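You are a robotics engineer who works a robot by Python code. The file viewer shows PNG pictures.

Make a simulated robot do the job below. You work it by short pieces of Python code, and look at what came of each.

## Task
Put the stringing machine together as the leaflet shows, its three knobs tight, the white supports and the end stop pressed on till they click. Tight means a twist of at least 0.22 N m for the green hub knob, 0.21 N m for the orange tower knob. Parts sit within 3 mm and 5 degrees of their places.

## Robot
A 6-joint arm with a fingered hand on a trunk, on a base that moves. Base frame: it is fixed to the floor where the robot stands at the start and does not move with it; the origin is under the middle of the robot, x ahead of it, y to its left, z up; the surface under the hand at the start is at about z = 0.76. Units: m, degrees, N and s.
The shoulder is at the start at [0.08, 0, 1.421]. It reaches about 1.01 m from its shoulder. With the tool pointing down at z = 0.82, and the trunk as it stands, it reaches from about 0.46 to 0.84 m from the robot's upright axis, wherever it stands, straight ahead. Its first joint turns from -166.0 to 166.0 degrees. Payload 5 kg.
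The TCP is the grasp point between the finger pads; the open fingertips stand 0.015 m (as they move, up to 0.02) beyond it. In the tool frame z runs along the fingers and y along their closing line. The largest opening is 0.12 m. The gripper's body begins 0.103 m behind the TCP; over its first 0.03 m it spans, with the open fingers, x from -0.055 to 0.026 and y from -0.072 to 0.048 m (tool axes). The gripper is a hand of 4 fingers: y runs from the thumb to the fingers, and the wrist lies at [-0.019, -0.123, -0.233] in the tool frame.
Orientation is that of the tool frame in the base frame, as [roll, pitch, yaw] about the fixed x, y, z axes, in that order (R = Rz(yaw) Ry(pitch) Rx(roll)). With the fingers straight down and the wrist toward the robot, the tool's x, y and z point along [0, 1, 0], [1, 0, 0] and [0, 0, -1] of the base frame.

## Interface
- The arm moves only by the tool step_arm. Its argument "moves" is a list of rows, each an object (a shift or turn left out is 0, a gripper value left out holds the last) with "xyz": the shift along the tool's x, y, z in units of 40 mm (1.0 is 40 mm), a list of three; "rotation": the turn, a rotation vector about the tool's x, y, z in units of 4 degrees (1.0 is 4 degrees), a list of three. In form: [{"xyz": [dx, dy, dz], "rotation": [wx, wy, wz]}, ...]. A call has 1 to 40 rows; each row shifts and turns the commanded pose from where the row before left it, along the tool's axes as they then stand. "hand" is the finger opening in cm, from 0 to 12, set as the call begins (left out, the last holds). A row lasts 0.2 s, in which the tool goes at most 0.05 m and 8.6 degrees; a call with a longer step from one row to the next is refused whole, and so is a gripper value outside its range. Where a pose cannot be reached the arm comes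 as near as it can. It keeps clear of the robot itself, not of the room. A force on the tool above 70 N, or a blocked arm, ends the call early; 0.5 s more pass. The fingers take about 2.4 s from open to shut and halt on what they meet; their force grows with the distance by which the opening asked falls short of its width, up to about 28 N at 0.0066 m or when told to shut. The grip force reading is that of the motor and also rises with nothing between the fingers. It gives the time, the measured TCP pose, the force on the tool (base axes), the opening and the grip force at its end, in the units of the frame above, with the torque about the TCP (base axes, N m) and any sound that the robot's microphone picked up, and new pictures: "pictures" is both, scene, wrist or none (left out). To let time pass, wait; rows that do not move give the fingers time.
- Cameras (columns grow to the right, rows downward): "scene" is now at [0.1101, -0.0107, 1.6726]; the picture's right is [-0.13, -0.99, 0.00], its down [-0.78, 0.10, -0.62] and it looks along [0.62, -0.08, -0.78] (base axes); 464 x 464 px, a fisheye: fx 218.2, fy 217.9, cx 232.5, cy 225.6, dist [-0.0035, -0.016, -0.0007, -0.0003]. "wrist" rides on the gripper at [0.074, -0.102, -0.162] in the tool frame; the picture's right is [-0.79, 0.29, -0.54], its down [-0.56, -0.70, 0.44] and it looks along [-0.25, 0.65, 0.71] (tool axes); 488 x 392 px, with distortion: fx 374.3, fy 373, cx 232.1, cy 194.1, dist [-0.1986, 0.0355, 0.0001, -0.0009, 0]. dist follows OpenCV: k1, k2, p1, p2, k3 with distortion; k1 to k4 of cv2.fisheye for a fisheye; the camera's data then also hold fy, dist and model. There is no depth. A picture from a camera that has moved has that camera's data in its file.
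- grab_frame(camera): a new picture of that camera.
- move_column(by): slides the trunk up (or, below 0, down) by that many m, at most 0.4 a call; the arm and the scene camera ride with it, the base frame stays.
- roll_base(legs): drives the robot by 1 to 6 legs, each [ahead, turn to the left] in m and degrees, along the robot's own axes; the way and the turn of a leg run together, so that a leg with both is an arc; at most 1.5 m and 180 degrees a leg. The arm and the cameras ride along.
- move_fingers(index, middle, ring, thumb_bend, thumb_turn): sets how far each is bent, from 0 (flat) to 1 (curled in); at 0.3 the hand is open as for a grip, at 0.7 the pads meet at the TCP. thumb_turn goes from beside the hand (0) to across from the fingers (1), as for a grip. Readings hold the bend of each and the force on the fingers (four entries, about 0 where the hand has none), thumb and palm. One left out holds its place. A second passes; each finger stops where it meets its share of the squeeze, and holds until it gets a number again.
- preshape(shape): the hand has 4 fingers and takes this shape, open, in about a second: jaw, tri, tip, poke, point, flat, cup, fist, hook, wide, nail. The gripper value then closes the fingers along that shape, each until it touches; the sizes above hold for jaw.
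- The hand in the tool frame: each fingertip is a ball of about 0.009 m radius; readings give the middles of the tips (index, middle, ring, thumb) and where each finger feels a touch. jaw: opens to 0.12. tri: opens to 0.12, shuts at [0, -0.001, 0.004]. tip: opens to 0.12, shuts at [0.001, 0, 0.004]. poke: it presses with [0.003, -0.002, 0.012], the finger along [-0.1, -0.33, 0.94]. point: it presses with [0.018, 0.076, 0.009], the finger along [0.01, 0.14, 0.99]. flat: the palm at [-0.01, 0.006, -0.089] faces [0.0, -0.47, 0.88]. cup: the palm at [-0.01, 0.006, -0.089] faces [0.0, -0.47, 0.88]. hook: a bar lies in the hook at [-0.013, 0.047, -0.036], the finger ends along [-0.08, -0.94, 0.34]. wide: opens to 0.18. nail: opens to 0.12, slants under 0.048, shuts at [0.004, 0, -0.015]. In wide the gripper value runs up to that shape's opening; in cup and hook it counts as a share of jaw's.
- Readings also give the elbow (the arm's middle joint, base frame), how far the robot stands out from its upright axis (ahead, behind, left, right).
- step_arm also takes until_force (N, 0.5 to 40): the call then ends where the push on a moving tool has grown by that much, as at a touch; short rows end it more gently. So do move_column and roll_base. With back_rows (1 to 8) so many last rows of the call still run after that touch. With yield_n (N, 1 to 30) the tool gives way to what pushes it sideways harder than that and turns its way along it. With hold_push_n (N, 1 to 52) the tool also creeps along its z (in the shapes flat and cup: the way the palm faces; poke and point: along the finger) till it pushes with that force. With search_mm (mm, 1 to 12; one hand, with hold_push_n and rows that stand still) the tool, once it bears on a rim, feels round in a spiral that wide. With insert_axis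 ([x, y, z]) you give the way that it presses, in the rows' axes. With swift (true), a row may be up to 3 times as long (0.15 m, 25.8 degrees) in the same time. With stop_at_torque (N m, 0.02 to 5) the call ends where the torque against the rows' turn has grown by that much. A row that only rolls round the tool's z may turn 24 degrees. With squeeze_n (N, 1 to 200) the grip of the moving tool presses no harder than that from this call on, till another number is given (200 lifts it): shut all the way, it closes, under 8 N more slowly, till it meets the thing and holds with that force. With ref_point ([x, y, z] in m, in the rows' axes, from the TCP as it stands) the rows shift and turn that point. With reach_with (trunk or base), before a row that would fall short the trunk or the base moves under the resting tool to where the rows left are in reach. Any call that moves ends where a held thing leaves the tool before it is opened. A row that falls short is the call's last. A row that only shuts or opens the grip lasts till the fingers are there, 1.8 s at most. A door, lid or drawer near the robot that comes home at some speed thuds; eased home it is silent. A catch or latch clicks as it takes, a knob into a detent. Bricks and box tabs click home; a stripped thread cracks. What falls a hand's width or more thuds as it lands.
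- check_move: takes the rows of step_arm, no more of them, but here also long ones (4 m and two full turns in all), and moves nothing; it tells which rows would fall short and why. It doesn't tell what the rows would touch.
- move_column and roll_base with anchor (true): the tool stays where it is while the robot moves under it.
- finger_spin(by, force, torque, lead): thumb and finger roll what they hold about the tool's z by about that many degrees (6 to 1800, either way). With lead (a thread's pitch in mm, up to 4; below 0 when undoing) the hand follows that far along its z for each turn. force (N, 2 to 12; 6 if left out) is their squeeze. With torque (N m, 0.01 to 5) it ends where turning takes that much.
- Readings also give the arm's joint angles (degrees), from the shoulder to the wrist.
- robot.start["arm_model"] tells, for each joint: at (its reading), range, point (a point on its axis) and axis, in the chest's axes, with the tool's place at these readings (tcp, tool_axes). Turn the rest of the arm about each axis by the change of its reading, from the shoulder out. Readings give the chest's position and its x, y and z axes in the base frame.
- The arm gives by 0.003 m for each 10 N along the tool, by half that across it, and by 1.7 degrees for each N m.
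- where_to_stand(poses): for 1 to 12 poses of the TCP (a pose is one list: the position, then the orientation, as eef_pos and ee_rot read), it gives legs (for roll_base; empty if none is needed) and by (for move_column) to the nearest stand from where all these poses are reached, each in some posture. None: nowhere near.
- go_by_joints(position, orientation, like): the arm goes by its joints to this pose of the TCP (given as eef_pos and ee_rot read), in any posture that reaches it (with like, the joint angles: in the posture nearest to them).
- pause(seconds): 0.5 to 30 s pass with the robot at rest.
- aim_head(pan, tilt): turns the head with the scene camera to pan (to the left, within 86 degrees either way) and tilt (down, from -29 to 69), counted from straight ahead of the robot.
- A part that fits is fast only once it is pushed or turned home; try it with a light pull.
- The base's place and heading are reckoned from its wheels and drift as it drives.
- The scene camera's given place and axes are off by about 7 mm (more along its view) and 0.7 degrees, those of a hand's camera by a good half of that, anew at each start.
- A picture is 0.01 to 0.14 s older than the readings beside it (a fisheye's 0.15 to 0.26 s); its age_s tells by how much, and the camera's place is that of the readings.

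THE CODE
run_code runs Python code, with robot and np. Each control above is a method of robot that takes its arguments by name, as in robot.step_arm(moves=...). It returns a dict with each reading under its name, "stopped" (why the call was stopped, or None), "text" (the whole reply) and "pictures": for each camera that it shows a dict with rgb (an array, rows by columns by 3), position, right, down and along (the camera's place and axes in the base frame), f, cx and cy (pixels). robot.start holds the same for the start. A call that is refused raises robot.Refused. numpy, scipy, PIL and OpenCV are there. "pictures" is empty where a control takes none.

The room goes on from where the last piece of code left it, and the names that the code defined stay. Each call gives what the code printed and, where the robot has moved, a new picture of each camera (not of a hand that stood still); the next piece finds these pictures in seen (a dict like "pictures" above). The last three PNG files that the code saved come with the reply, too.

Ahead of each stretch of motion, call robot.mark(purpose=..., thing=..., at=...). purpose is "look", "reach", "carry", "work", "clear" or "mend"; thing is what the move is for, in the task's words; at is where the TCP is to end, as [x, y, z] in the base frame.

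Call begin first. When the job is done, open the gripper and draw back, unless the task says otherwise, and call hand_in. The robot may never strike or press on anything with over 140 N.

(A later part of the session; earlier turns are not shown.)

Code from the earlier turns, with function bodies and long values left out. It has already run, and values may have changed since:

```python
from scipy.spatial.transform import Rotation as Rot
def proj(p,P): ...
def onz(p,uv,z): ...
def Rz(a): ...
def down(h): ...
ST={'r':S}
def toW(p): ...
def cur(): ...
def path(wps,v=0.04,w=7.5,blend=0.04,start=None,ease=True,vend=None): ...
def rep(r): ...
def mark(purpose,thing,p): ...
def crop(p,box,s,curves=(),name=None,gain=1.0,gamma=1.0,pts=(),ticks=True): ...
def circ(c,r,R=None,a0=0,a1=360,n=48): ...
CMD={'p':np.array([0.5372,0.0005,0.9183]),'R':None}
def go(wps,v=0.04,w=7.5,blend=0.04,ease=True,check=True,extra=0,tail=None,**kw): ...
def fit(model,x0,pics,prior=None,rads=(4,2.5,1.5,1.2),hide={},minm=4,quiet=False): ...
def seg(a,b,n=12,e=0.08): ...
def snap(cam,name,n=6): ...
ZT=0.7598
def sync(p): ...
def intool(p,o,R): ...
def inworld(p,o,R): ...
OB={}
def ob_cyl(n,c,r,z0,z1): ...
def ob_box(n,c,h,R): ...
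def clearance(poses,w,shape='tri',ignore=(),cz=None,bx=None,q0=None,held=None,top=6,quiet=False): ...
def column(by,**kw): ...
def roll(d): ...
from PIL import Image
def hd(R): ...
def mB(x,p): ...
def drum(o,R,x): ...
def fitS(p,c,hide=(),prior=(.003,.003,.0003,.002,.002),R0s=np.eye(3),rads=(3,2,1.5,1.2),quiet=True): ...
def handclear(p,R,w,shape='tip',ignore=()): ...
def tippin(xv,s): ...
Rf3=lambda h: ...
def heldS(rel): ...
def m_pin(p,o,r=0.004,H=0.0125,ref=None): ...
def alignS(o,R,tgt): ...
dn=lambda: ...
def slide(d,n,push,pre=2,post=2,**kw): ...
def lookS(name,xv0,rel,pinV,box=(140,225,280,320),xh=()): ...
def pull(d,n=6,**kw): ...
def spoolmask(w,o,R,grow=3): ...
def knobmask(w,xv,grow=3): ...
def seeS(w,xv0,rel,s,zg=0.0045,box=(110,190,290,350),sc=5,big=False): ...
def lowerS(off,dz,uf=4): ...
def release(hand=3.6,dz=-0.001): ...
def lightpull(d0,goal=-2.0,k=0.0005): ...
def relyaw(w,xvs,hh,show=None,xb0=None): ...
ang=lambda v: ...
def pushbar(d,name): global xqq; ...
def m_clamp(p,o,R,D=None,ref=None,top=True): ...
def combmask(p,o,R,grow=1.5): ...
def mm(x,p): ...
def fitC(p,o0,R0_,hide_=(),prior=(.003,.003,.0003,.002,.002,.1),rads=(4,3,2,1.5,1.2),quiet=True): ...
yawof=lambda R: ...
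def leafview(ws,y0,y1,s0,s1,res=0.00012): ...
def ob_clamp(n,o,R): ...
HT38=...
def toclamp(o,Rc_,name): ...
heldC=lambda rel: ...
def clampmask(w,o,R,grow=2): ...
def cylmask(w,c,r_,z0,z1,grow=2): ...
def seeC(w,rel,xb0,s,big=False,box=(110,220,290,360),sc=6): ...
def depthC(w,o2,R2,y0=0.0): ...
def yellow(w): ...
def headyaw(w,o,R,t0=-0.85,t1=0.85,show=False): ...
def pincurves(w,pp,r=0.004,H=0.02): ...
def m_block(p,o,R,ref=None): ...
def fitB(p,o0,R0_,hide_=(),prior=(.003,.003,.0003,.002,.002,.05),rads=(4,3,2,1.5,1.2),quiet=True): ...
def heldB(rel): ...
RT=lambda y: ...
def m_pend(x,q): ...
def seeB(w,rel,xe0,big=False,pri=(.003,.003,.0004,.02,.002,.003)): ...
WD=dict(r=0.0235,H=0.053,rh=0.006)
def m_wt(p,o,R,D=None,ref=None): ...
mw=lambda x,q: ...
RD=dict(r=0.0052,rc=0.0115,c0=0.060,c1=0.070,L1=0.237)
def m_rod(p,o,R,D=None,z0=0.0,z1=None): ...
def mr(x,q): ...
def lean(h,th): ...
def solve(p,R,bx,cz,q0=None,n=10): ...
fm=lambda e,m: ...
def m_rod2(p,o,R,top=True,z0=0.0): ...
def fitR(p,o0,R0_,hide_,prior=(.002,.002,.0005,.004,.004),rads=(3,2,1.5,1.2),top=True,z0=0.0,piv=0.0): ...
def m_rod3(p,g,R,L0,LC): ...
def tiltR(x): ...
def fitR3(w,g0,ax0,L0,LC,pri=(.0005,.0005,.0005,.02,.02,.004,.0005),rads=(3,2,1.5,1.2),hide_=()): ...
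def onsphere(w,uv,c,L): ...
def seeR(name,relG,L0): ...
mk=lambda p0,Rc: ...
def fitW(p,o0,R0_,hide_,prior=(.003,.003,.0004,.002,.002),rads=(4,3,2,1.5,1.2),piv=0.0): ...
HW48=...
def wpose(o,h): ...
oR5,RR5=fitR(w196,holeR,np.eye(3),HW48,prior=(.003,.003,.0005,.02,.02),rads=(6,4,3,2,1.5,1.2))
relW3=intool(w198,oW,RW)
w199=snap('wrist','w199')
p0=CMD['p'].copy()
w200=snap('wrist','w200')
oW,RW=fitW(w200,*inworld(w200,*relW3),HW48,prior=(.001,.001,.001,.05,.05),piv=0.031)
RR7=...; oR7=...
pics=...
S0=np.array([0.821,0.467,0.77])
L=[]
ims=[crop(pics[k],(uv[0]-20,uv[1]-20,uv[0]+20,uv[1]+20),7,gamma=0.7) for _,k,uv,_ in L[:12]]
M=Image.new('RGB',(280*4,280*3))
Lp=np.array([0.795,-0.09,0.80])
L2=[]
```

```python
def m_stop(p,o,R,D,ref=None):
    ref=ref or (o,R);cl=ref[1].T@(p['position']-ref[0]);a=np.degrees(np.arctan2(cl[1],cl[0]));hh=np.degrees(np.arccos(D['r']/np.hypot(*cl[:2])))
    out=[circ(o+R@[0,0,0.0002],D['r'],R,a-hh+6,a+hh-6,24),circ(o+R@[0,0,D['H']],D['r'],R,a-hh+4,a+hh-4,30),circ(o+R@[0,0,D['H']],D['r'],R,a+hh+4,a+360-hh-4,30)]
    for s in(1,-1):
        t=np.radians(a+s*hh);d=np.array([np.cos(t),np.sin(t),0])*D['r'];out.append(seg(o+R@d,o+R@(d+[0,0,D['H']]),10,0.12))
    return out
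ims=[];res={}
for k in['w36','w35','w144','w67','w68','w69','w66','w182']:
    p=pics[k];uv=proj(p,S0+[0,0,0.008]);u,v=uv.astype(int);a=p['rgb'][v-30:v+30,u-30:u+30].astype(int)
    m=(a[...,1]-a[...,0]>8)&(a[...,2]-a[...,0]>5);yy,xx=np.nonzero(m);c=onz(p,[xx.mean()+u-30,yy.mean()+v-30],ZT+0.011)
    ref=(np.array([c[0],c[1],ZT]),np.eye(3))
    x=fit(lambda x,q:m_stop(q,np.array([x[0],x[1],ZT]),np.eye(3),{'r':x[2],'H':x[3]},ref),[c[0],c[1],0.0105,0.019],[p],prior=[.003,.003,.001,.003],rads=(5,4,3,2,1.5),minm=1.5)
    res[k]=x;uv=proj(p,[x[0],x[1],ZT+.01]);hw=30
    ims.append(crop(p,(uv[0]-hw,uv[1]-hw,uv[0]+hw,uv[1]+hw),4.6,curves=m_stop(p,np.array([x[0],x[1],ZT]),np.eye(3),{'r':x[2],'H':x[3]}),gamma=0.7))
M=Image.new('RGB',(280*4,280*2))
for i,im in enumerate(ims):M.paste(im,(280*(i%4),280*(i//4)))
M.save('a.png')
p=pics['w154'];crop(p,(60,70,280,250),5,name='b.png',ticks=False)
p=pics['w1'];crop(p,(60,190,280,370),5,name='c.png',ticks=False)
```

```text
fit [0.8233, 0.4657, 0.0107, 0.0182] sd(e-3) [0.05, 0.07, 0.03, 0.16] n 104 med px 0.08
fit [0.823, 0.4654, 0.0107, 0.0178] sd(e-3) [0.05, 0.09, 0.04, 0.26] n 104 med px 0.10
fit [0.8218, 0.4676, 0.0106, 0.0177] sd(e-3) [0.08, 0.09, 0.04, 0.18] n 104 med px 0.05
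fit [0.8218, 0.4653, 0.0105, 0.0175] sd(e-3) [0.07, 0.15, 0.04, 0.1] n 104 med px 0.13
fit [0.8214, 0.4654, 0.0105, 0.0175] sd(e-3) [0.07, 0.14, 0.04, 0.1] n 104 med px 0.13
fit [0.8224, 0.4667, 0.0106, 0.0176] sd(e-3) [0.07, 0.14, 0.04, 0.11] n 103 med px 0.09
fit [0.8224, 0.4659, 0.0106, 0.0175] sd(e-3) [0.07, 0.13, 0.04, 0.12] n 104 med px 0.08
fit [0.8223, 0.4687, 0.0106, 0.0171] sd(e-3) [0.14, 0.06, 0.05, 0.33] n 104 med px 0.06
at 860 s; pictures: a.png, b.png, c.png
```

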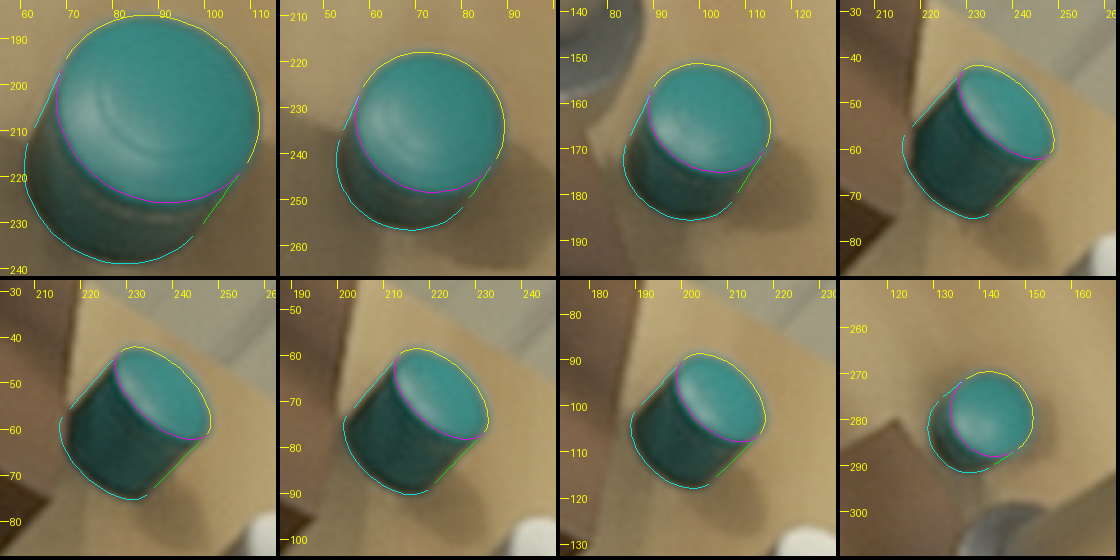

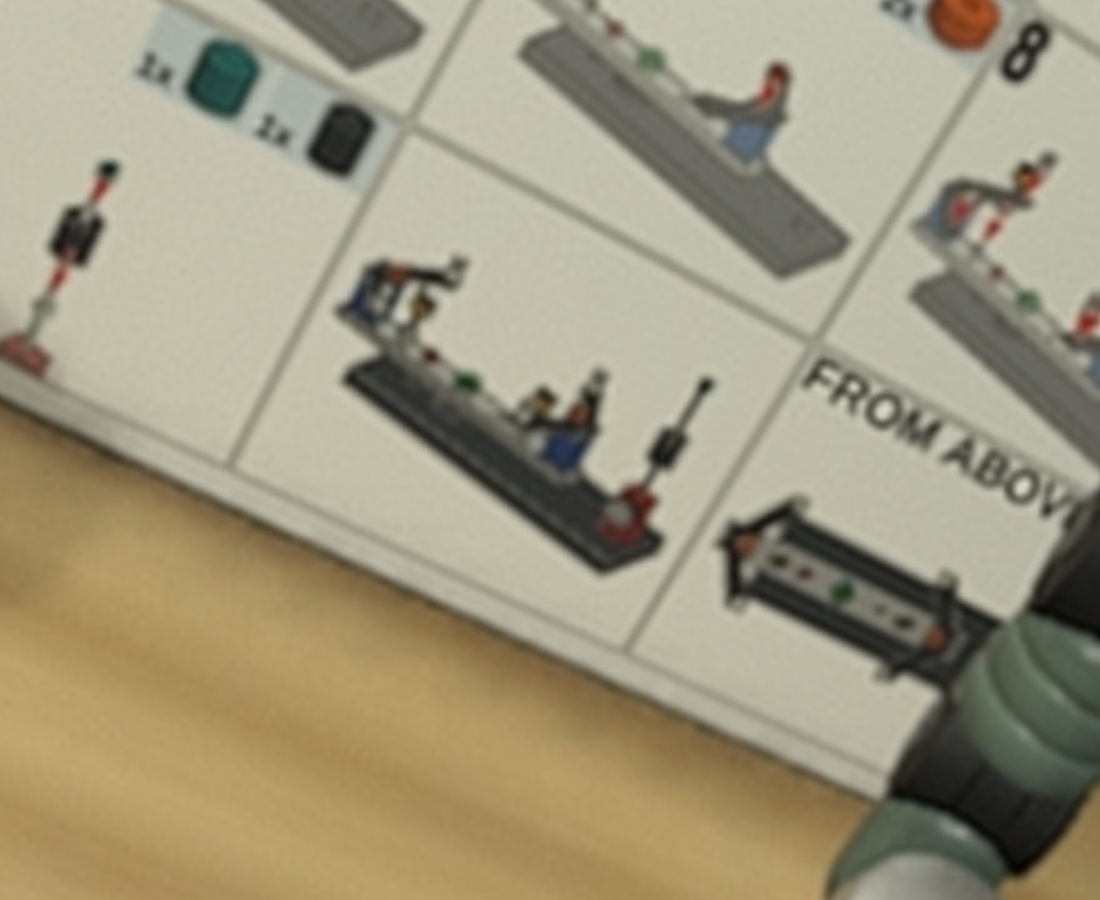

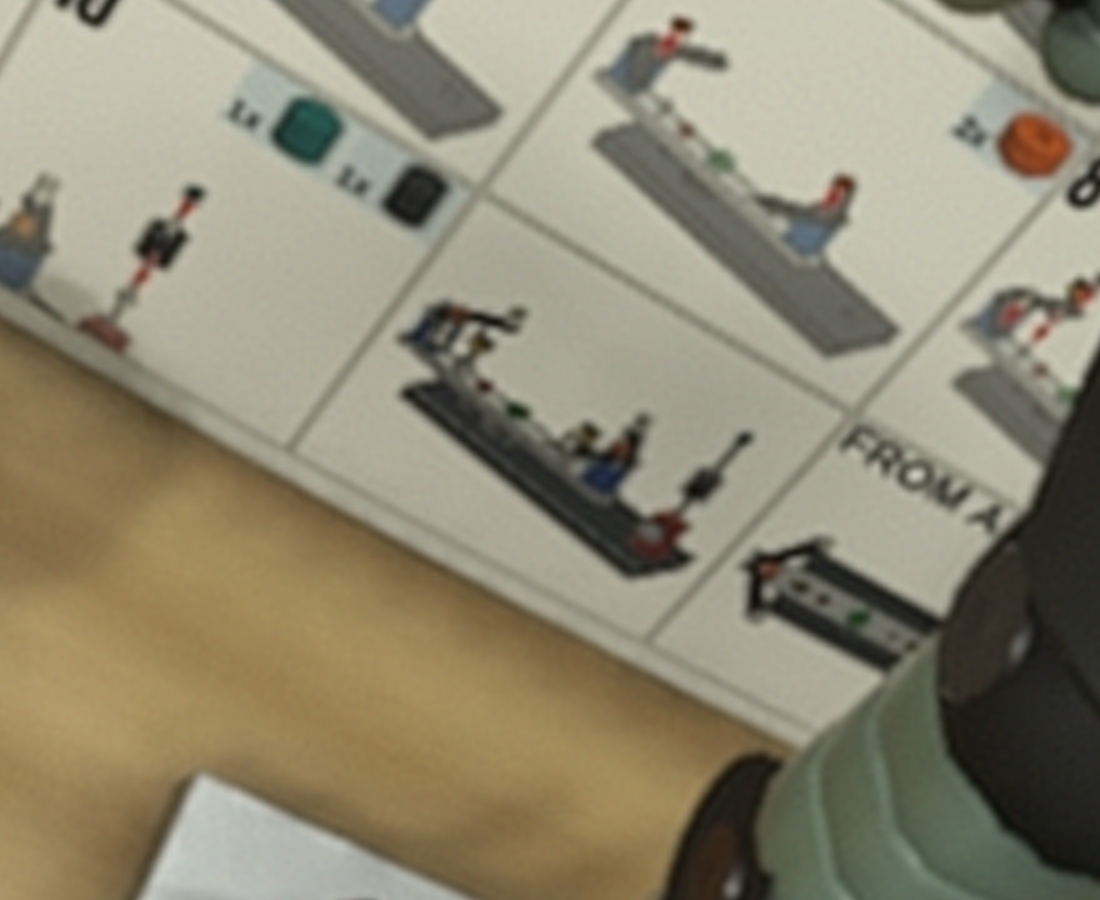

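```python
print(OB['holder'])
def m_hold(p,x):
    R=Rz(np.degrees(x[2]));c=np.array([x[0],x[1],ZT]);hx,hy,H=x[3:6]
    C=[c+R@[a*hx,b*hy,H] for a,b in((1,1),(1,-1),(-1,-1),(-1,1))]
    return [seg(C[i],C[(i+1)%4],14,0.08) for i in range(4)]
a0=np.arctan2(OB['holder'][3][1,0],OB['holder'][3][0,0])
xh_=fit(lambda x,q:m_hold(q,x),[0.734,0.433,a0,0.06,0.039,0.035],[pics['w194'],pics['w182']],prior=[.005,.005,.05,.003,.003,.002],rads=(6,4,3,2),minm=2)
crop(pics['w194'],(50,20,240,150),4,curves=m_hold(0,xh_),name='a.png',gamma=.7)
crop(pics['w182'],(0,200,200,392),4,curves=m_hold(0,xh_),name='b.png',gamma=.7)
Sp=np.array([0.822,0.467,ZT+0.0168])
for bx in(0.057,0.10,0.14):
    for cz in(1.15,1.25,1.35):
        print('pick bx',bx,'cz',cz,[(h,fm(*solve(Sp,down(h),bx,cz)[1:])) for h in(50,60,70,80,90)])
for bx in(0.057,0.10,0.14):
    for cz in(1.45,1.5,1.55):
        print('place bx',bx,'cz',cz,[(h,fm(*solve([0.514,-0.325,1.15],down(h),bx,cz)[1:])) for h in(-70,-50,-30,-10,10)])
```

```text
('b', array([0.734 , 0.433 , 0.7775]), array([0.06  , 0.039 , 0.0175]), array([[ 0.99978068, -0.02094242,  0.        ],
       [ 0.02094242,  0.99978068,  0.        ],
       [ 0.        ,  0.        ,  1.        ]]))
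fit [0.7329, 0.4372, 0.0244, 0.0612, 0.0402, 0.0351] sd(e-3) [0.1, 0.11, 2.37, 0.1, 0.09, 0.11] n 93 med px 0.13
pick bx 0.057 cz 1.15 [(50, 'm36(j2)'), (60, 'm26(j2)'), (70, '  --   '), (80, '  --   '), (90, '  --   ')]
pick bx 0.057 cz 1.25 [(50, '  --   '), (60, '  --   '), (70, '  --   '), (80, '  --   '), (90, '  --   ')]
pick bx 0.057 cz 1.35 [(50, '  --   '), (60, '  --   '), (70, '  --   '), (80, '  --   '), (90, '  --   ')]
pick bx 0.1 cz 1.15 [(50, 'm41(j4)'), (60, 'm41(j4)'), (70, 'm40(j4)'), (80, 'm30(j2)'), (90, '  --   ')]
pick bx 0.1 cz 1.25 [(50, 'm42(j2)'), (60, 'm35(j2)'), (70, 'm21(j2)'), (80, '  --   '), (90, '  --   ')]
pick bx 0.1 cz 1.35 [(50, '  --   '), (60, '  --   '), (70, '  --   '), (80, '  --   '), (90, '  --   ')]
pick bx 0.14 cz 1.15 [(50, 'm36(j4)'), (60, 'm35(j4)'), (70, 'm34(j4)'), (80, 'm33(j4)'), (90, 'm32(j4)')]
pick bx 0.14 cz 1.25 [(50, 'm49(j4)'), (60, 'm48(j4)'), (70, 'm46(j2)'), (80, 'm36(j2)'), (90, 'm16(j2)')]
pick bx 0.14 cz 1.35 [(50, 'm36(j2)'), (60, 'm28(j2)'), (70, '  --   '), (80, '  --   '), (90, '  --   ')]
place bx 0.057 cz 1.45 [(-70, '  --   '), (-50, '  --   '), (-30, '  --   '), (-10, '  --   '), (10, '  --   ')]
place bx 0.057 cz 1.5 [(-70, 'm 2(j4)'), (-50, 'm 5(j4)'), (-30, 'm 5(j4)'), (-10, 'm 3(j4)'), (10, '  --   ')]
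place bx 0.057 cz 1.55 [(-70, 'm10(j4)'), (-50, 'm14(j4)'), (-30, 'm14(j4)'), (-10, 'm10(j4)'), (10, 'm 4(j4)')]
place bx 0.1 cz 1.45 [(-70, '  --   '), (-50, '  --   '), (-30, '  --   '), (-10, '  --   '), (10, '  --   ')]
place bx 0.1 cz 1.5 [(-70, 'm 1(j4)'), (-50, 'm 3(j4)'), (-30, 'm 3(j4)'), (-10, '  --   '), (10, '  --   ')]
place bx 0.1 cz 1.55 [(-70, 'm10(j4)'), (-50, 'm13(j4)'), (-30, 'm12(j4)'), (-10, 'm 7(j4)'), (10, 'm 1(j4)')]
place bx 0.14 cz 1.45 [(-70, '  --   '), (-50, '  --   '), (-30, '  --   '), (-10, '  --   '), (10, '  --   ')]
place bx 0.14 cz 1.5 [(-70, '  --   '), (-50, 'm 2(j4)'), (-30, 'm 1(j4)'), (-10, '  --   '), (10, '  --   ')]
place bx 0.14 cz 1.55 [(-70, 'm 9(j4)'), (-50, 'm11(j2)'), (-30, 'm10(j4)'), (-10, 'm 5(j4)'), (10, '  --   ')]
at 860 s; pictures: a.png, b.png
```

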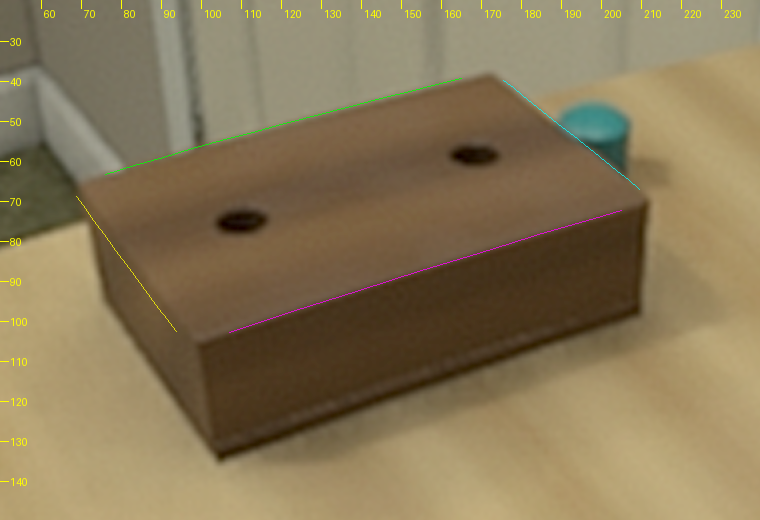

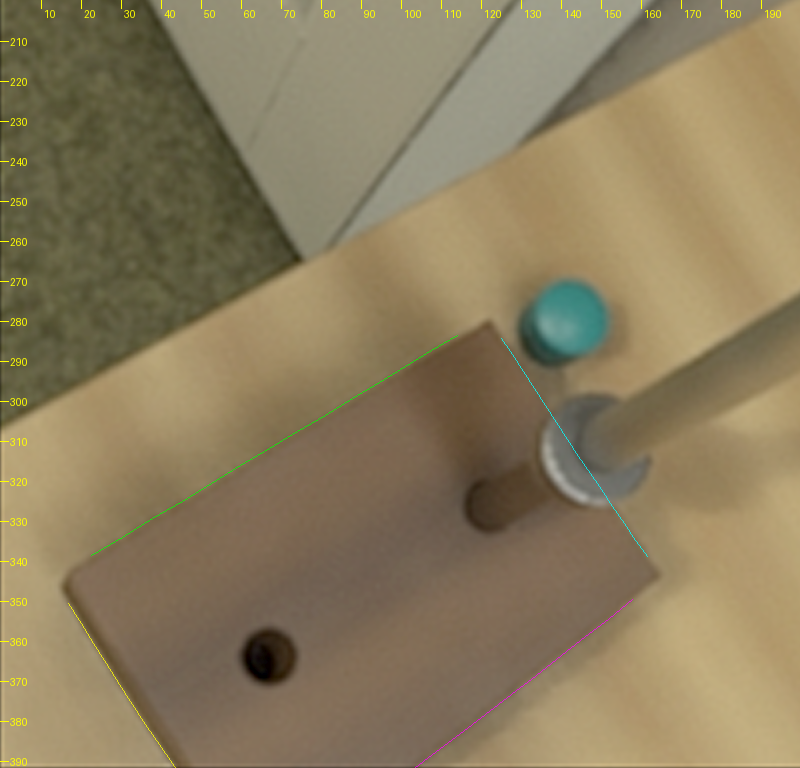

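```python
ob_box('holder',[0.7329,0.4372,ZT+0.0175],[0.0612,0.0402,0.0176],Rz(1.4));ob_cyl('stop',[0.822,0.467],0.0106,ZT,ZT+0.0205)
ob_cyl('weight',[0.513,-0.3255],0.0244,0.959,1.016);ob_cyl('rod',[0.513,-0.326],0.009,0.88,1.127)
for h in(60,70,80,90):
    print(h,[(round(d*1e3,1),n,k) for d,n,k in handclear(Sp,down(h),0.034,'tri')[:3]])
for bx,cz in((0.14,1.28),(0.14,1.25),(0.13,1.25),(0.15,1.3)):
    for h in(70,75,80):
        q,e,m=solve(Sp,down(h),bx,cz);print(bx,cz,h,fm(e,m),end=' ')
        clearance([(Sp,down(h))],0.034,cz=cz,bx=bx,q0=q,ignore=('stop','table'),top=5)
p0,Rc=cur()
xw=Rc[:,0].copy();xw[2]=0;xw/=np.linalg.norm(xw)
stg=Sp+[-0.083,0,0.27+0.055]
wps=[(p0-0.045*xw+[0,0,0.05],Rc),(p0-0.06*xw+[0,0,0.165],lean(-52,24)),(np.array([0.55,-0.12,1.15]),lean(-15,15)),(np.array([0.68,0.25,1.11]),lean(45,3)),(stg,down(75))]
ps=path(wps,0.04,7.5,0.04,start=(p0,Rc));print(len(ps))
clearance(ps,0.075,top=5);clearance(ps[1:],0.075,top=5,quiet=True)
for k in range(0,12):print(k,ps[k][0].round(3),[(round(d*1e3),n,kk) for d,n,kk in handclear(*ps[k],0.075,'tri')[:2]])
```

```text
60 [(np.float64(-0.5), 'holder', 'thumb'), (np.float64(2.6), 'table', 'finger'), (np.float64(4.4), 'stop', 'thumb')]
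70 [(np.float64(2.6), 'table', 'finger'), (np.float64(4.4), 'stop', 'thumb'), (np.float64(4.5), 'holder', 'thumb')]
80 [(np.float64(2.6), 'table', 'finger'), (np.float64(4.4), 'stop', 'thumb'), (np.float64(9.9), 'holder', 'thumb')]
90 [(np.float64(2.6), 'table', 'finger'), (np.float64(4.4), 'stop', 'thumb'), (np.float64(13.8), 'holder', 'finger')]
0.14 1.28 70 m40(j2) ik err 0.0000 elbow x 0.37 q [-31.0, 49.0, 42.0, 25.0, -63.0, -45.0] min margin 40 step 0 | holder-thumb 4mm@0, supLf-arm 27mm@0, knobL-arm 48mm@0, VLp1-arm 52mm@0, pin_iL-arm 53mm@0
0.14 1.28 75 m35(j2) ik err 0.0000 elbow x 0.38 q [-30.0, 52.0, 37.0, 28.0, -63.0, -52.0] min margin 35 step 0 | holder-thumb 7mm@0, supLf-arm 37mm@0, VLp1-arm 62mm@0, knobL-arm 64mm@0, pin_iL-arm 68mm@0
0.14 1.28 80 m28(j2) ik err 0.0000 elbow x 0.39 q [-30.0, 55.0, 30.0, 31.0, -63.0, -59.0] min margin 28 step 0 | holder-thumb 10mm@0, supLf-arm 53mm@0, VLp1-arm 78mm@0, knobL-arm 85mm@0, VLw1-arm 86mm@0
0.14 1.25 70 m46(j2) ik err 0.0000 elbow x 0.36 q [-31.0, 49.0, 48.0, 24.0, -68.0, -43.0] min margin 46 step 0 | supLf-arm 4mm@0, holder-thumb 4mm@0, knobL-arm 18mm@0, clampLh-arm 22mm@0, pin_iL-arm 24mm@0
0.14 1.25 75 m42(j2) ik err 0.0000 elbow x 0.37 q [-30.0, 51.0, 44.0, 27.0, -69.0, -49.0] min margin 42 step 0 | holder-thumb 7mm@0, supLf-arm 12mm@0, knobL-arm 31mm@0, clampLh-arm 36mm@0, pin_iL-arm 36mm@0
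0.14 1.25 80 m36(j2) ik err 0.0000 elbow x 0.38 q [-30.0, 53.0, 38.0, 30.0, -69.0, -56.0] min margin 36 step 0 | holder-thumb 10mm@0, supLf-arm 24mm@0, knobL-arm 47mm@0, VLp1-arm 48mm@0, pin_iL-arm 52mm@0
0.13 1.25 70 m41(j2) ik err 0.0000 elbow x 0.37 q [-30.0, 51.0, 43.0, 25.0, -66.0, -44.0] min margin 41 step 0 | holder-thumb 4mm@0, supLf-arm 14mm@0, knobL-arm 29mm@0, pin_iL-arm 34mm@0, clampLh-arm 35mm@0
0.13 1.25 75 m37(j2) ik err 0.0000 elbow x 0.38 q [-30.0, 53.0, 39.0, 28.0, -66.0, -51.0] min margin 37 step 0 | holder-thumb 7mm@0, supLf-arm 24mm@0, knobL-arm 44mm@0, VLp1-arm 48mm@0, pin_iL-arm 49mm@0
0.13 1.25 80 m30(j2) ik err 0.0000 elbow x 0.39 q [-29.0, 56.0, 32.0, 31.0, -66.0, -58.0] min margin 30 step 0 | holder-thumb 10mm@0, supLf-arm 38mm@0, VLp1-arm 63mm@0, knobL-arm 65mm@0, pin_iL-arm 69mm@0
0.15 1.3 70 m40(j2) ik err 0.0000 elbow x 0.36 q [-31.0, 47.0, 42.0, 25.0, -61.0, -45.0] min margin 40 step 0 | holder-thumb 4mm@0, supLf-arm 33mm@0, VLp1-arm 58mm@0, knobL-arm 59mm@0, pin_iL-arm 63mm@0
0.15 1.3 75 m35(j2) ik err 0.0000 elbow x 0.37 q [-31.0, 50.0, 37.0, 29.0, -62.0, -52.0] min margin 35 step 0 | holder-thumb 7mm@0, supLf-arm 44mm@0, VLp1-arm 68mm@0, knobL-arm 73mm@0, VLw1-arm 77mm@0
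0.15 1.3 80 m28(j2) ik err 0.0000 elbow x 0.38 q [-30.0, 53.0, 30.0, 32.0, -62.0, -60.0] min margin 28 step 0 | holder-thumb 10mm@0, supLf-arm 59mm@0, VLp1-arm 84mm@0, VLw1-arm 92mm@0, knobL-arm 94mm@0
29
ik err 0.0000 elbow x 0.10 q [-30.0, 50.0, 52.0, 26.0, -76.0, -45.0] min margin 8 step 10 | weight-thumb 12mm@0, rod-finger 13mm@6, collar-thumb 46mm@0, block-finger 104mm@0, VRc-thumb 114mm@0
0 [ 0.503 -0.334  1.008] [(12, 'weight', 'thumb'), (26, 'rod', 'palm')]
1 [ 0.484 -0.347  1.038] [(27, 'weight', 'finger'), (35, 'rod', 'finger')]
2 [ 0.473 -0.355  1.073] [(41, 'rod', 'finger'), (58, 'weight', 'finger')]
3 [ 0.468 -0.358  1.111] [(44, 'rod', 'finger'), (92, 'weight', 'finger')]
4 [ 0.467 -0.355  1.143] [(43, 'rod', 'finger'), (119, 'weight', 'finger')]
5 [ 0.473 -0.334  1.158] [(31, 'rod', 'finger'), (127, 'weight', 'finger')]
6 [ 0.485 -0.299  1.158] [(13, 'rod', 'finger'), (124, 'weight', 'finger')]
7 [ 0.499 -0.262  1.156] [(24, 'rod', 'finger'), (123, 'weight', 'finger')]
8 [ 0.512 -0.226  1.155] [(54, 'rod', 'curled'), (132, 'weight', 'finger')]
9 [ 0.525 -0.19   1.153] [(80, 'rod', 'curled'), (151, 'weight', 'finger')]
10 [ 0.538 -0.153  1.151] [(116, 'rod', 'curled'), (178, 'weight', 'finger')]
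11 [ 0.551 -0.117  1.149] [(155, 'rod', 'curled'), (174, 'supRf', 'finger')]
at 860 s; pictures: none, as the robot has not moved
```

```python
stg=Sp+[-0.088,0,0.236+0.075]
wps=[(p0-0.05*xw+[0,0,0.05],Rc),(p0-0.075*xw+[0,0,0.175],lean(-52,24)),(np.array([0.50,-0.20,1.175]),lean(-28,20)),(np.array([0.68,0.25,1.11]),lean(48,3)),(stg,down(80))]
ps=path(wps,0.04,7.5,0.04,start=(p0,Rc));print(len(ps))
q,e,best=clearance(ps,0.075,top=5)
assert e<1e-3 and best['rod'][0]>0.02
mark('clear','the drop weight',p0-0.05*xw+[0,0,0.05])
CMD['p'],CMD['R']=p0,Rc
r=rep(robot.step_arm(moves=[{'xyz':[0,0,0]}]*5,hand=7.5))
w201=snap('wrist','w201');crop(w201,(0,0,488,392),2,name='a.png',gamma=.8)
```

```text
30
ik err 0.0000 elbow x 0.10 q [-30.0, 51.0, 48.0, 28.0, -76.0, -51.0] min margin 5 step 11 | weight-thumb 12mm@0, rod-palm 26mm@0, collar-thumb 45mm@0, block-finger 103mm@0, VRc-thumb 113mm@0
t=862.5 p [0.5123, -0.3276, 0.9949] h -54.9 tilt [14.6, -19.9] F [0.1, -0.5, -0.1] M [0.02, 0.02, -0.01] w 0.0741 ff [0.0, 0.1, 0.1, 0.0, 0.1, 0.0] cz 1.5265  {'mean force': [-0.08, 0.04, -0.21], "joints allow a turn about the tool's z of": [80.0, -120.0]}
at 863 s; pictures: scene, wrist, a.png
```

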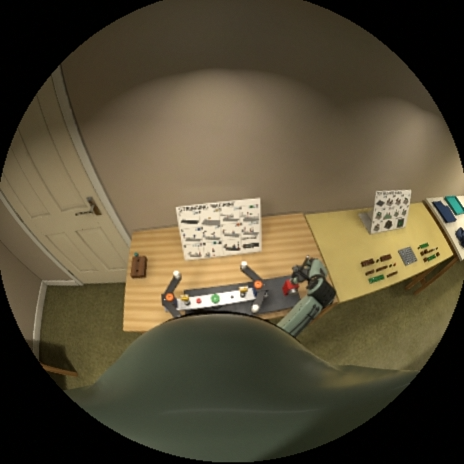

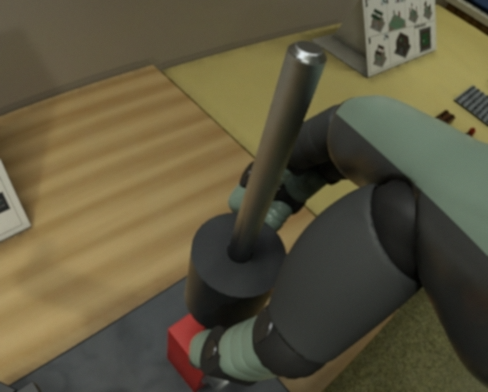

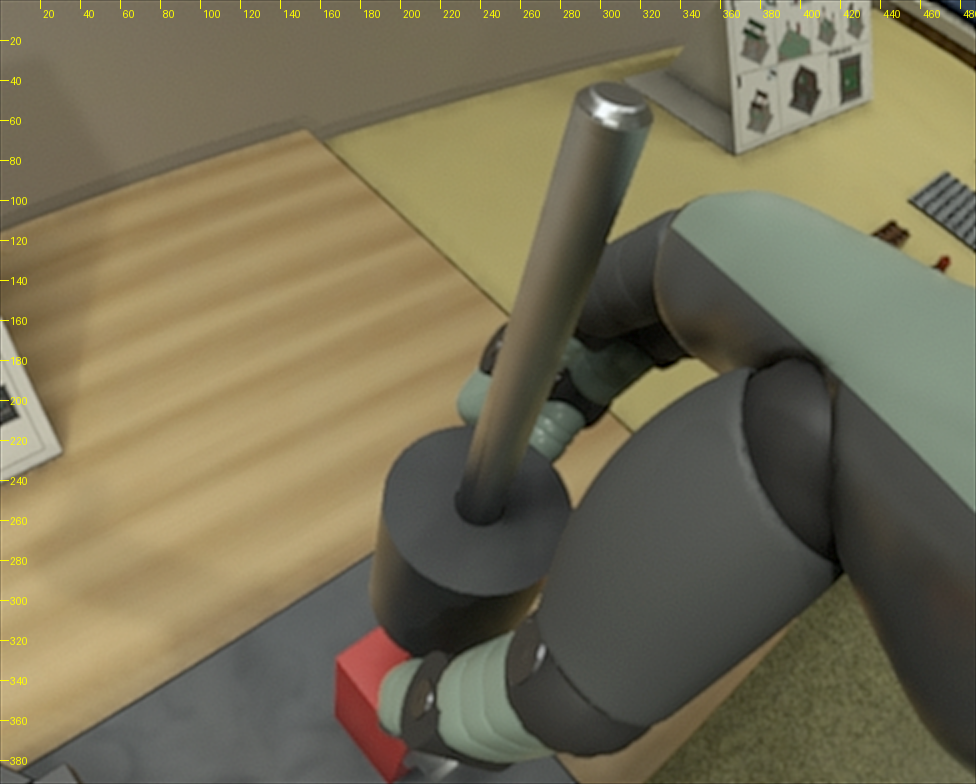

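```python
r=go([(p0-0.05*xw+[0,0,0.05],Rc),(p0-0.07*xw+[0,0,0.17],lean(-52,24))],v=0.04,blend=0.03)
w202=snap('wrist','w202')
mark('reach','the end stop',Sp)
r=go([(np.array([0.50,-0.20,1.172]),lean(-28,20)),(np.array([0.68,0.25,1.11]),lean(48,3)),(stg,down(80))],v=0.04,w=7.5,blend=0.05,hand=3.5)
s203=snap('scene','s203',10);w203=snap('wrist','w203')
crop(w202,(0,0,488,392),2,name='a.png',gamma=.8)
c=proj(s203,[0.514,-0.325,1.0]);crop(s203,(c[0]-35,c[1]-35,c[0]+35,c[1]+35),12,name='b.png',gamma=0.7)
```

```text
t=865.0 p [0.4546, -0.3684, 1.1646] h -52.0 tilt [14.6, -19.1] F [-0.7, 0.7, -0.1] M [0.03, -0.03, -0.02] w 0.0741 ff [0.1, 0.1, 0.0, 0.0, 0.1, 0.0] cz 1.5265  {"joints allow a turn about the tool's z of": [30.0, -70.0]}
   read-cmd mm [0.1, -1.4, -0.7] deg [-0.15, -0.25, 0.05]
t=870.5 p [0.7342, 0.4665, 1.0868] h 80.3 tilt [-0.2, -0.3] F [-0.1, 0.3, 1.5] M [-0.05, 0.02, 0.02] w 0.0344 ff [0.0, 0.0, 0.0, 0.1, 0.0, 0.0] cz 1.5265  {"joints allow a turn about the tool's z of": [120.0, -20.0]}
   read-cmd mm [0.2, -0.5, -0.8] deg [-0.25, -0.26, 0.27]
at 870 s; pictures: scene, wrist, a.png, b.png
```

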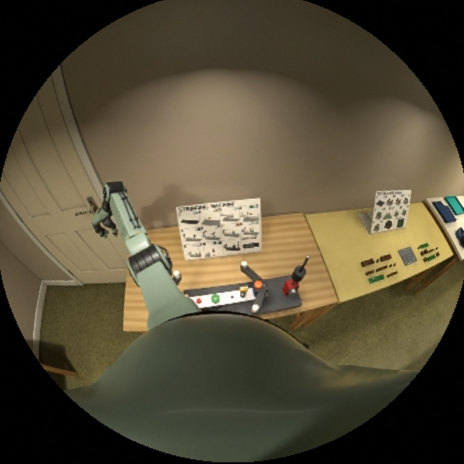

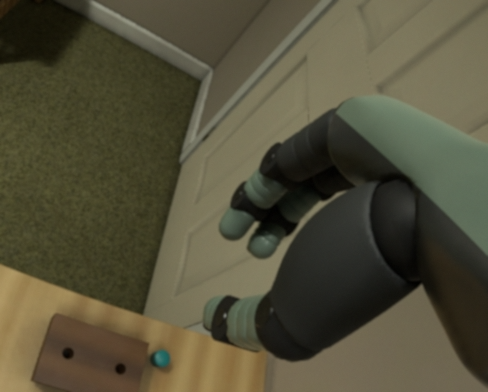

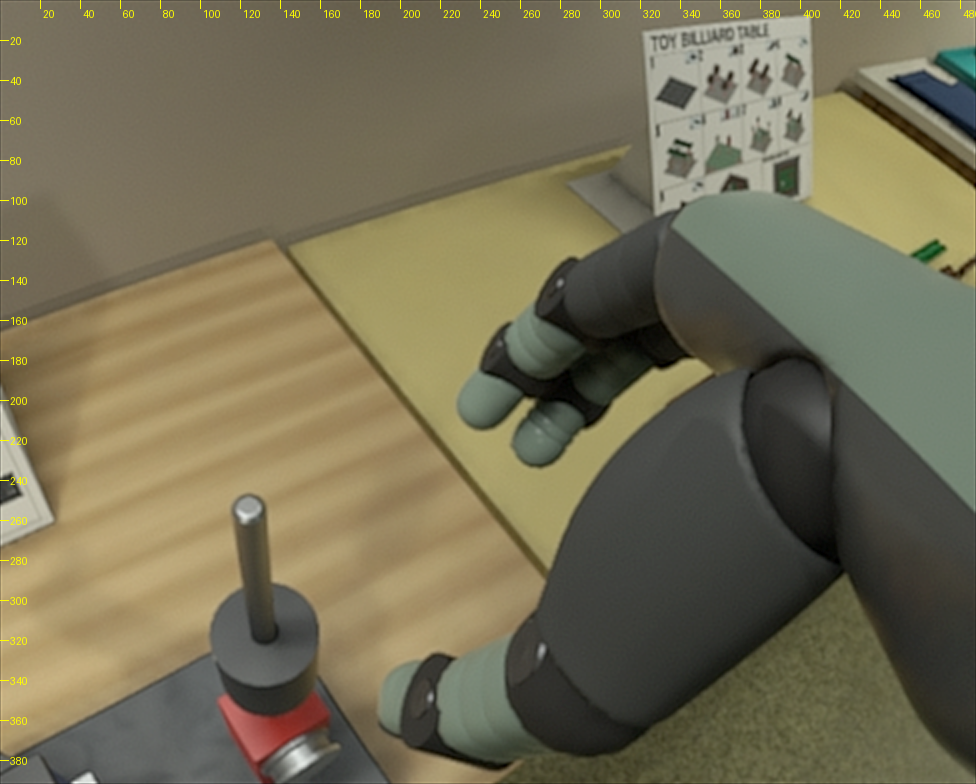

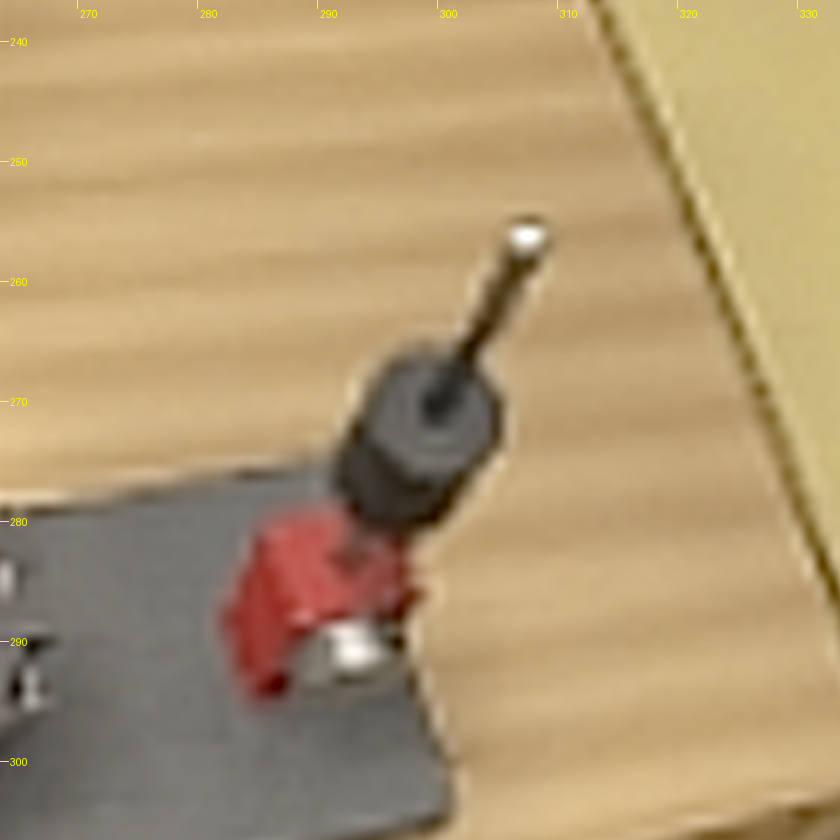

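```python
r=roll(0.088)
p,R=cur()
for dz in(0,-0.12,-0.236):
    clearance([(p+[0,0,dz],R)],0.035,cz=ST['r']['chest position'][2]+dz,top=3)
r=column(-0.236,until_force=None) if False else column(-0.236)
w204=snap('wrist','w204');s204=snap('scene','s204',6)
crop(w204,(0,0,488,392),2,name='a.png',gamma=.8)
```

```text
t=872.2 p [0.8202, 0.4662, 1.0889] h 80.1 tilt [-0.1, -0.3] F [0.5, -0.5, 0.5] M [-0.03, -0.01, 0.01] w 0.0344 ff [0.1, 0.1, 0.1, 0.0, 0.0, 0.1] cz 1.5262  
base [0.1454 0.0038 1.5262] [0.437, 0.2538, -26.5]
ik err 0.0000 elbow x 0.38 q [-30.0, 51.0, 49.0, 28.0, -76.0, -51.0] min margin 39 step 0 | wall-palm 124mm@0, leaflet-thumb 272mm@0, holder-thumb 281mm@0
ik err 0.0000 elbow x 0.38 q [-30.0, 51.0, 49.0, 28.0, -76.0, -51.0] min margin 39 step 0 | wall-palm 124mm@0, holder-thumb 161mm@0, supLf-arm 172mm@0
ik err 0.0000 elbow x 0.38 q [-30.0, 51.0, 49.0, 28.0, -76.0, -51.0] min margin 39 step 0 | holder-thumb 48mm@0, supLf-arm 57mm@0, stop-finger 61mm@0
t=875.4 p [0.8224, 0.4669, 0.852] h 80.1 tilt [-0.1, -0.3] F [0.3, 0.5, 0.0] M [0.0, -0.01, -0.01] w 0.0344 ff [0.1, 0.0, 0.0, 0.1, 0.0, 0.0] cz 1.2901  
   read-cmd mm [2.2, 0.7, -0.9]
at 875 s; pictures: scene, wrist, a.png
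```

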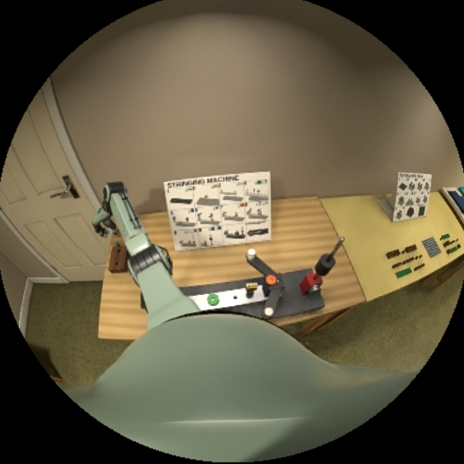

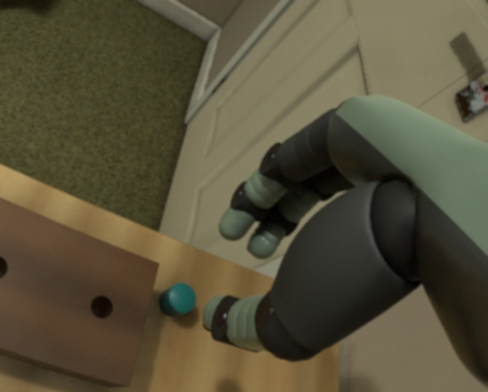

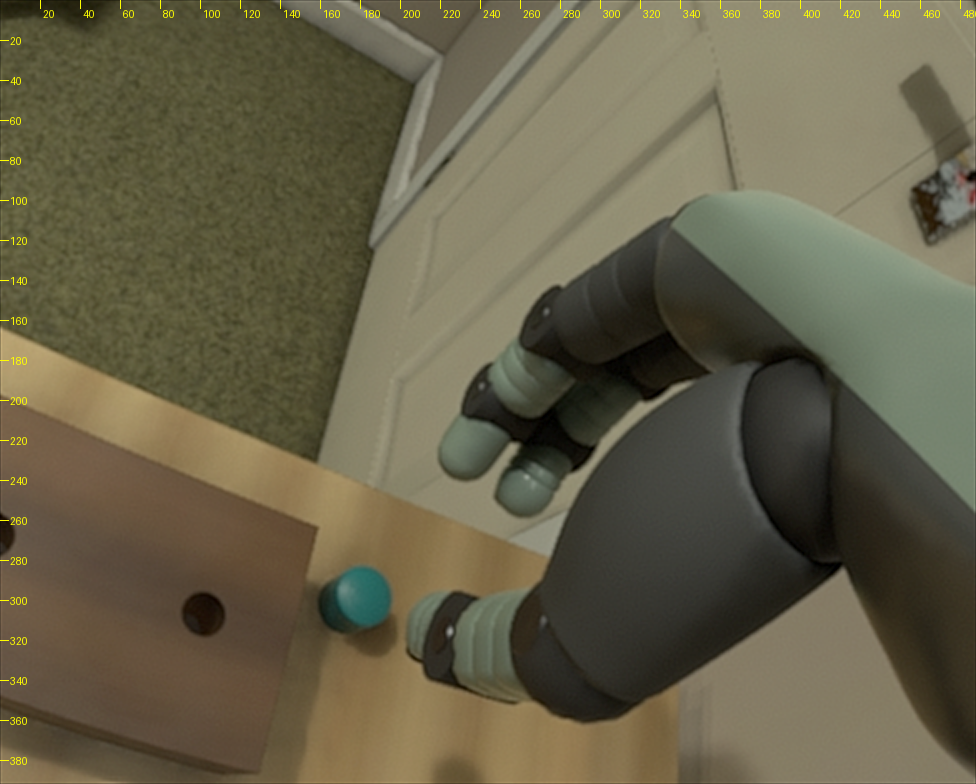

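```python
SD={'r':0.0106,'H':0.0177}
def fitS2(p,o0,R0_,hide_,prior=(.003,.003,.0004,.002,.002),rads=(4,3,2,1.5,1.2),piv=0.0):
    o0=np.array(o0,float);c0=o0+R0_@[0,0,piv]
    def ps(x):
        R=Rot.from_rotvec([x[3],x[4],0]).as_matrix()@R0_;return c0+x[:3]-R@[0,0,piv],R
    x=fit(lambda x,q:m_stop(q,*ps(x),SD,ref=(o0,R0_)),np.zeros(5),[p],prior=prior,hide={p['name']:list(hide_)},rads=rads,minm=1.5,quiet=False)
    return ps(x)
sync(w204)
oS,RS=fitS2(w204,[0.822,0.467,ZT],np.eye(3),HT38,rads=(6,4,3,2,1.5))
print(oS.round(4))
crop(w204,(140,260,220,340),8,curves=m_stop(w204,oS,RS,SD),name='a.png',gamma=.7)
RgS=down(80);pg=oS-0.0015*RgS[:,1]+[0,0,0.0175]
print(pg,ST['r']['fingertips'])
clearance([(pg+[0,0,d],RgS) for d in(0.06,0.03,0)],0.035,top=5)
```

```text
fit [0.0006, 0.0008, 0.0005, 0.0004, 0.0007] sd(e-3) [0.14, 0.14, 0.35, 1.92, 1.91] n 104 med px 0.08
[0.8226 0.4678 0.7603]
[0.82238728 0.46631992 0.77783342] [[0.011, 0.026, 0.0055], [-0.0126, 0.0272, 0.0051], [-0.0326, -0.0071, -0.0658], [-0.0001, -0.0278, 0.0022]]
ik err 0.0000 elbow x 0.38 q [-30.0, 53.0, 32.0, 31.0, -63.0, -59.0] min margin 30 step 8 | table-finger 4mm@2, stop-thumb 6mm@2, holder-thumb 10mm@2, supLf-arm 52mm@2, knobL-arm 74mm@0
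at 875 s; pictures: a.png
```

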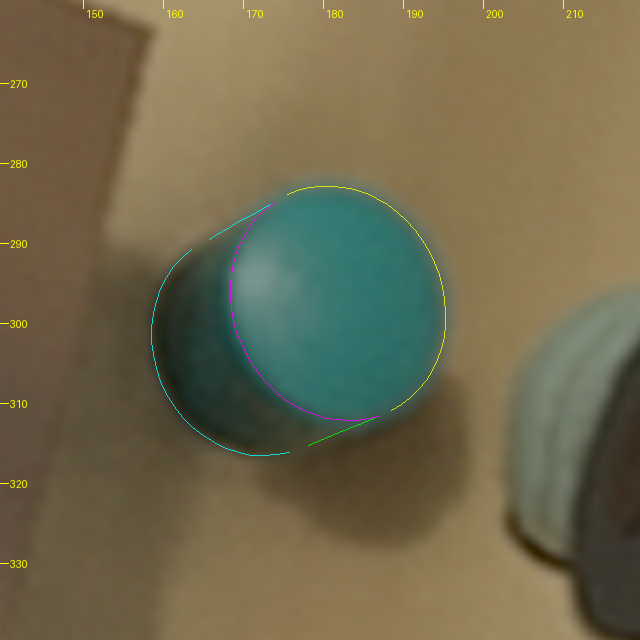

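```python
RgS=down(80)@Rot.from_euler('x',-4.5,degrees=True).as_matrix()
yh=down(80)[:,1];xh2=down(80)[:,0]
pg=np.array([oS[0],oS[1],ZT+0.0162])-0.0017*yh+0.0004*xh2
q,e,best=clearance([(pg+[0,0,d],RgS) for d in(0.06,0.03,0)],0.035,top=5)
r=go([(pg+[0,0,0.026],RgS)],v=0.025,w=3)
w205=snap('wrist','w205');sync(w205)
oS,RS=fitS2(w205,[oS[0],oS[1],ZT],np.eye(3),HT38)
print(oS.round(4))
crop(w205,(130,180,300,360),5,curves=m_stop(w205,oS,RS,SD),name='a.png',gamma=.7)
```

```text
ik err 0.0000 elbow x 0.37 q [-29.0, 50.0, 37.0, 35.0, -63.0, -61.0] min margin 35 step 7 | table-thumb -0mm@2, stop-thumb 5mm@2, holder-thumb 9mm@2, supLf-arm 31mm@2, VLp1-arm 55mm@2
t=876.6 p [0.8212, 0.4664, 0.8001] h 80.3 tilt [4.5, -0.6] F [-0.2, 0.9, 0.0] M [-0.01, 0.0, 0.01] w 0.0344 ff [0.0, 0.0, 0.1, 0.2, 0.1, 0.0] cz 1.2906  {"joints allow a turn about the tool's z of": [120.0, -10.0]}
   read-cmd mm [-0.7, 0.2, -1.9] deg [0.03, 0.2, 0.27]
fit [0.0004, -0.0004, 0.0006, 0.0003, -0.0004] sd(e-3) [0.19, 0.21, 0.35, 1.95, 1.92] n 79 med px 0.20
[0.823  0.4674 0.7604]
at 877 s; pictures: scene, wrist, a.png
```

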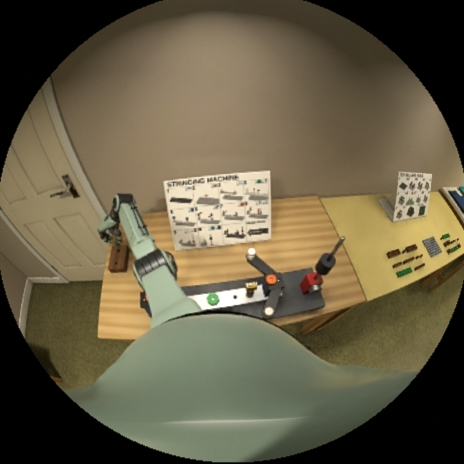

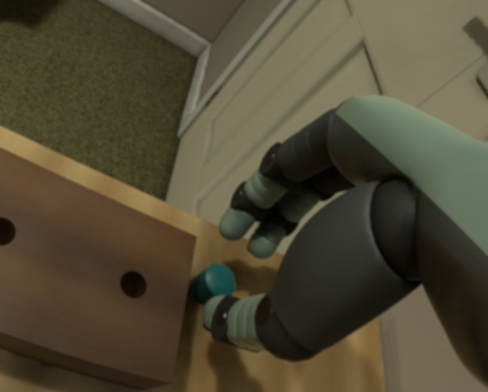

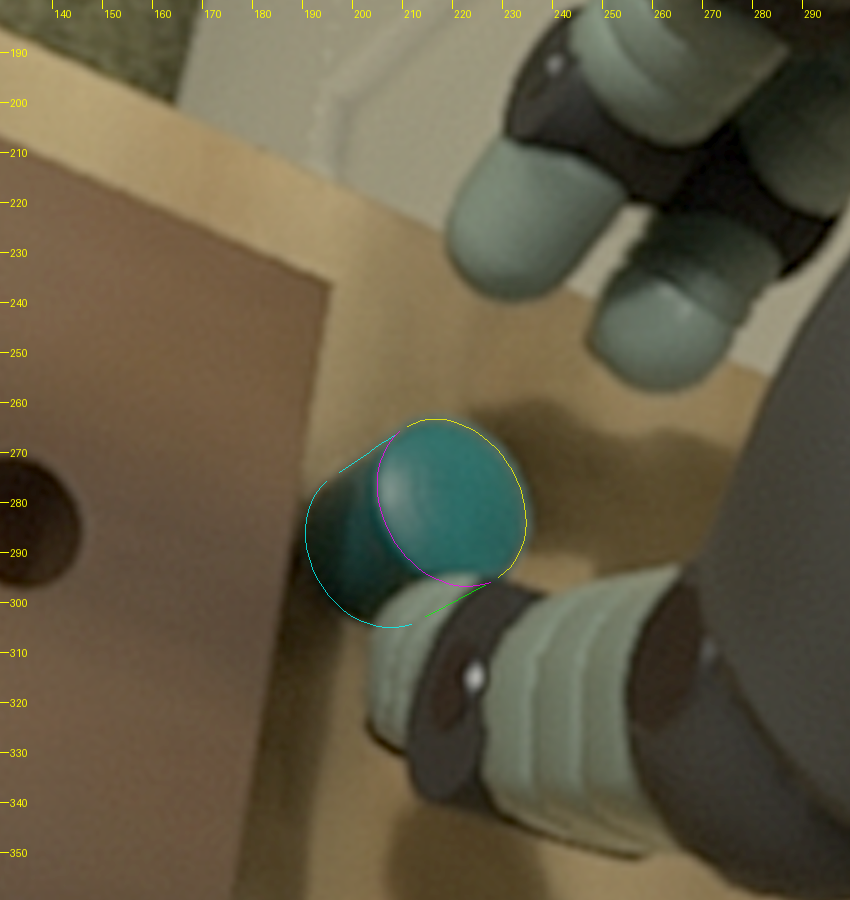

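```python
pg=np.array([oS[0],oS[1],ZT+0.0168])-0.0017*yh+0.0004*xh2
print(ST['r']['elbow'],toW(ST['r']['elbow']))
r=go([(pg,RgS)],v=0.005,ease=False,until_force=2.5)
w206=snap('wrist','w206');sync(w206)
crop(w206,(130,180,300,360),5,curves=m_stop(w206,oS,RS,SD),name='a.png',gamma=.7)
print(intool(w206,oS+[0,0,0.012],RS)[0].round(4))
```

```text
[0.8357, 0.2254, 1.0483] [0.51754684 0.16006498 1.0483    ]
t=878.5 p [0.8218, 0.4658, 0.7776] h 80.3 tilt [4.5, -0.6] F [0.6, -0.9, 0.4] M [-0.03, 0.01, -0.03] w 0.0343 ff [0.0, 0.0, 0.1, 0.1, 0.5, 0.1] cz 1.2906 STOP:stopped in row 5: the force on the tool changed by as much as was asked; the commanded pose now lies on the row's line, as far along as the tool got {'touch': [None, None, None, [0.0047, -0.0321, 0.0151]], "joints allow a turn about the tool's z of": [110.0, -10.0], 'stopped in row 5': "the force on the tool changed by as much as was asked; the commanded pose now lies on the row's line, as far along as the tool got"}
[-0.0009  0.0014  0.0054]
at 878 s; pictures: scene, wrist, a.png
```

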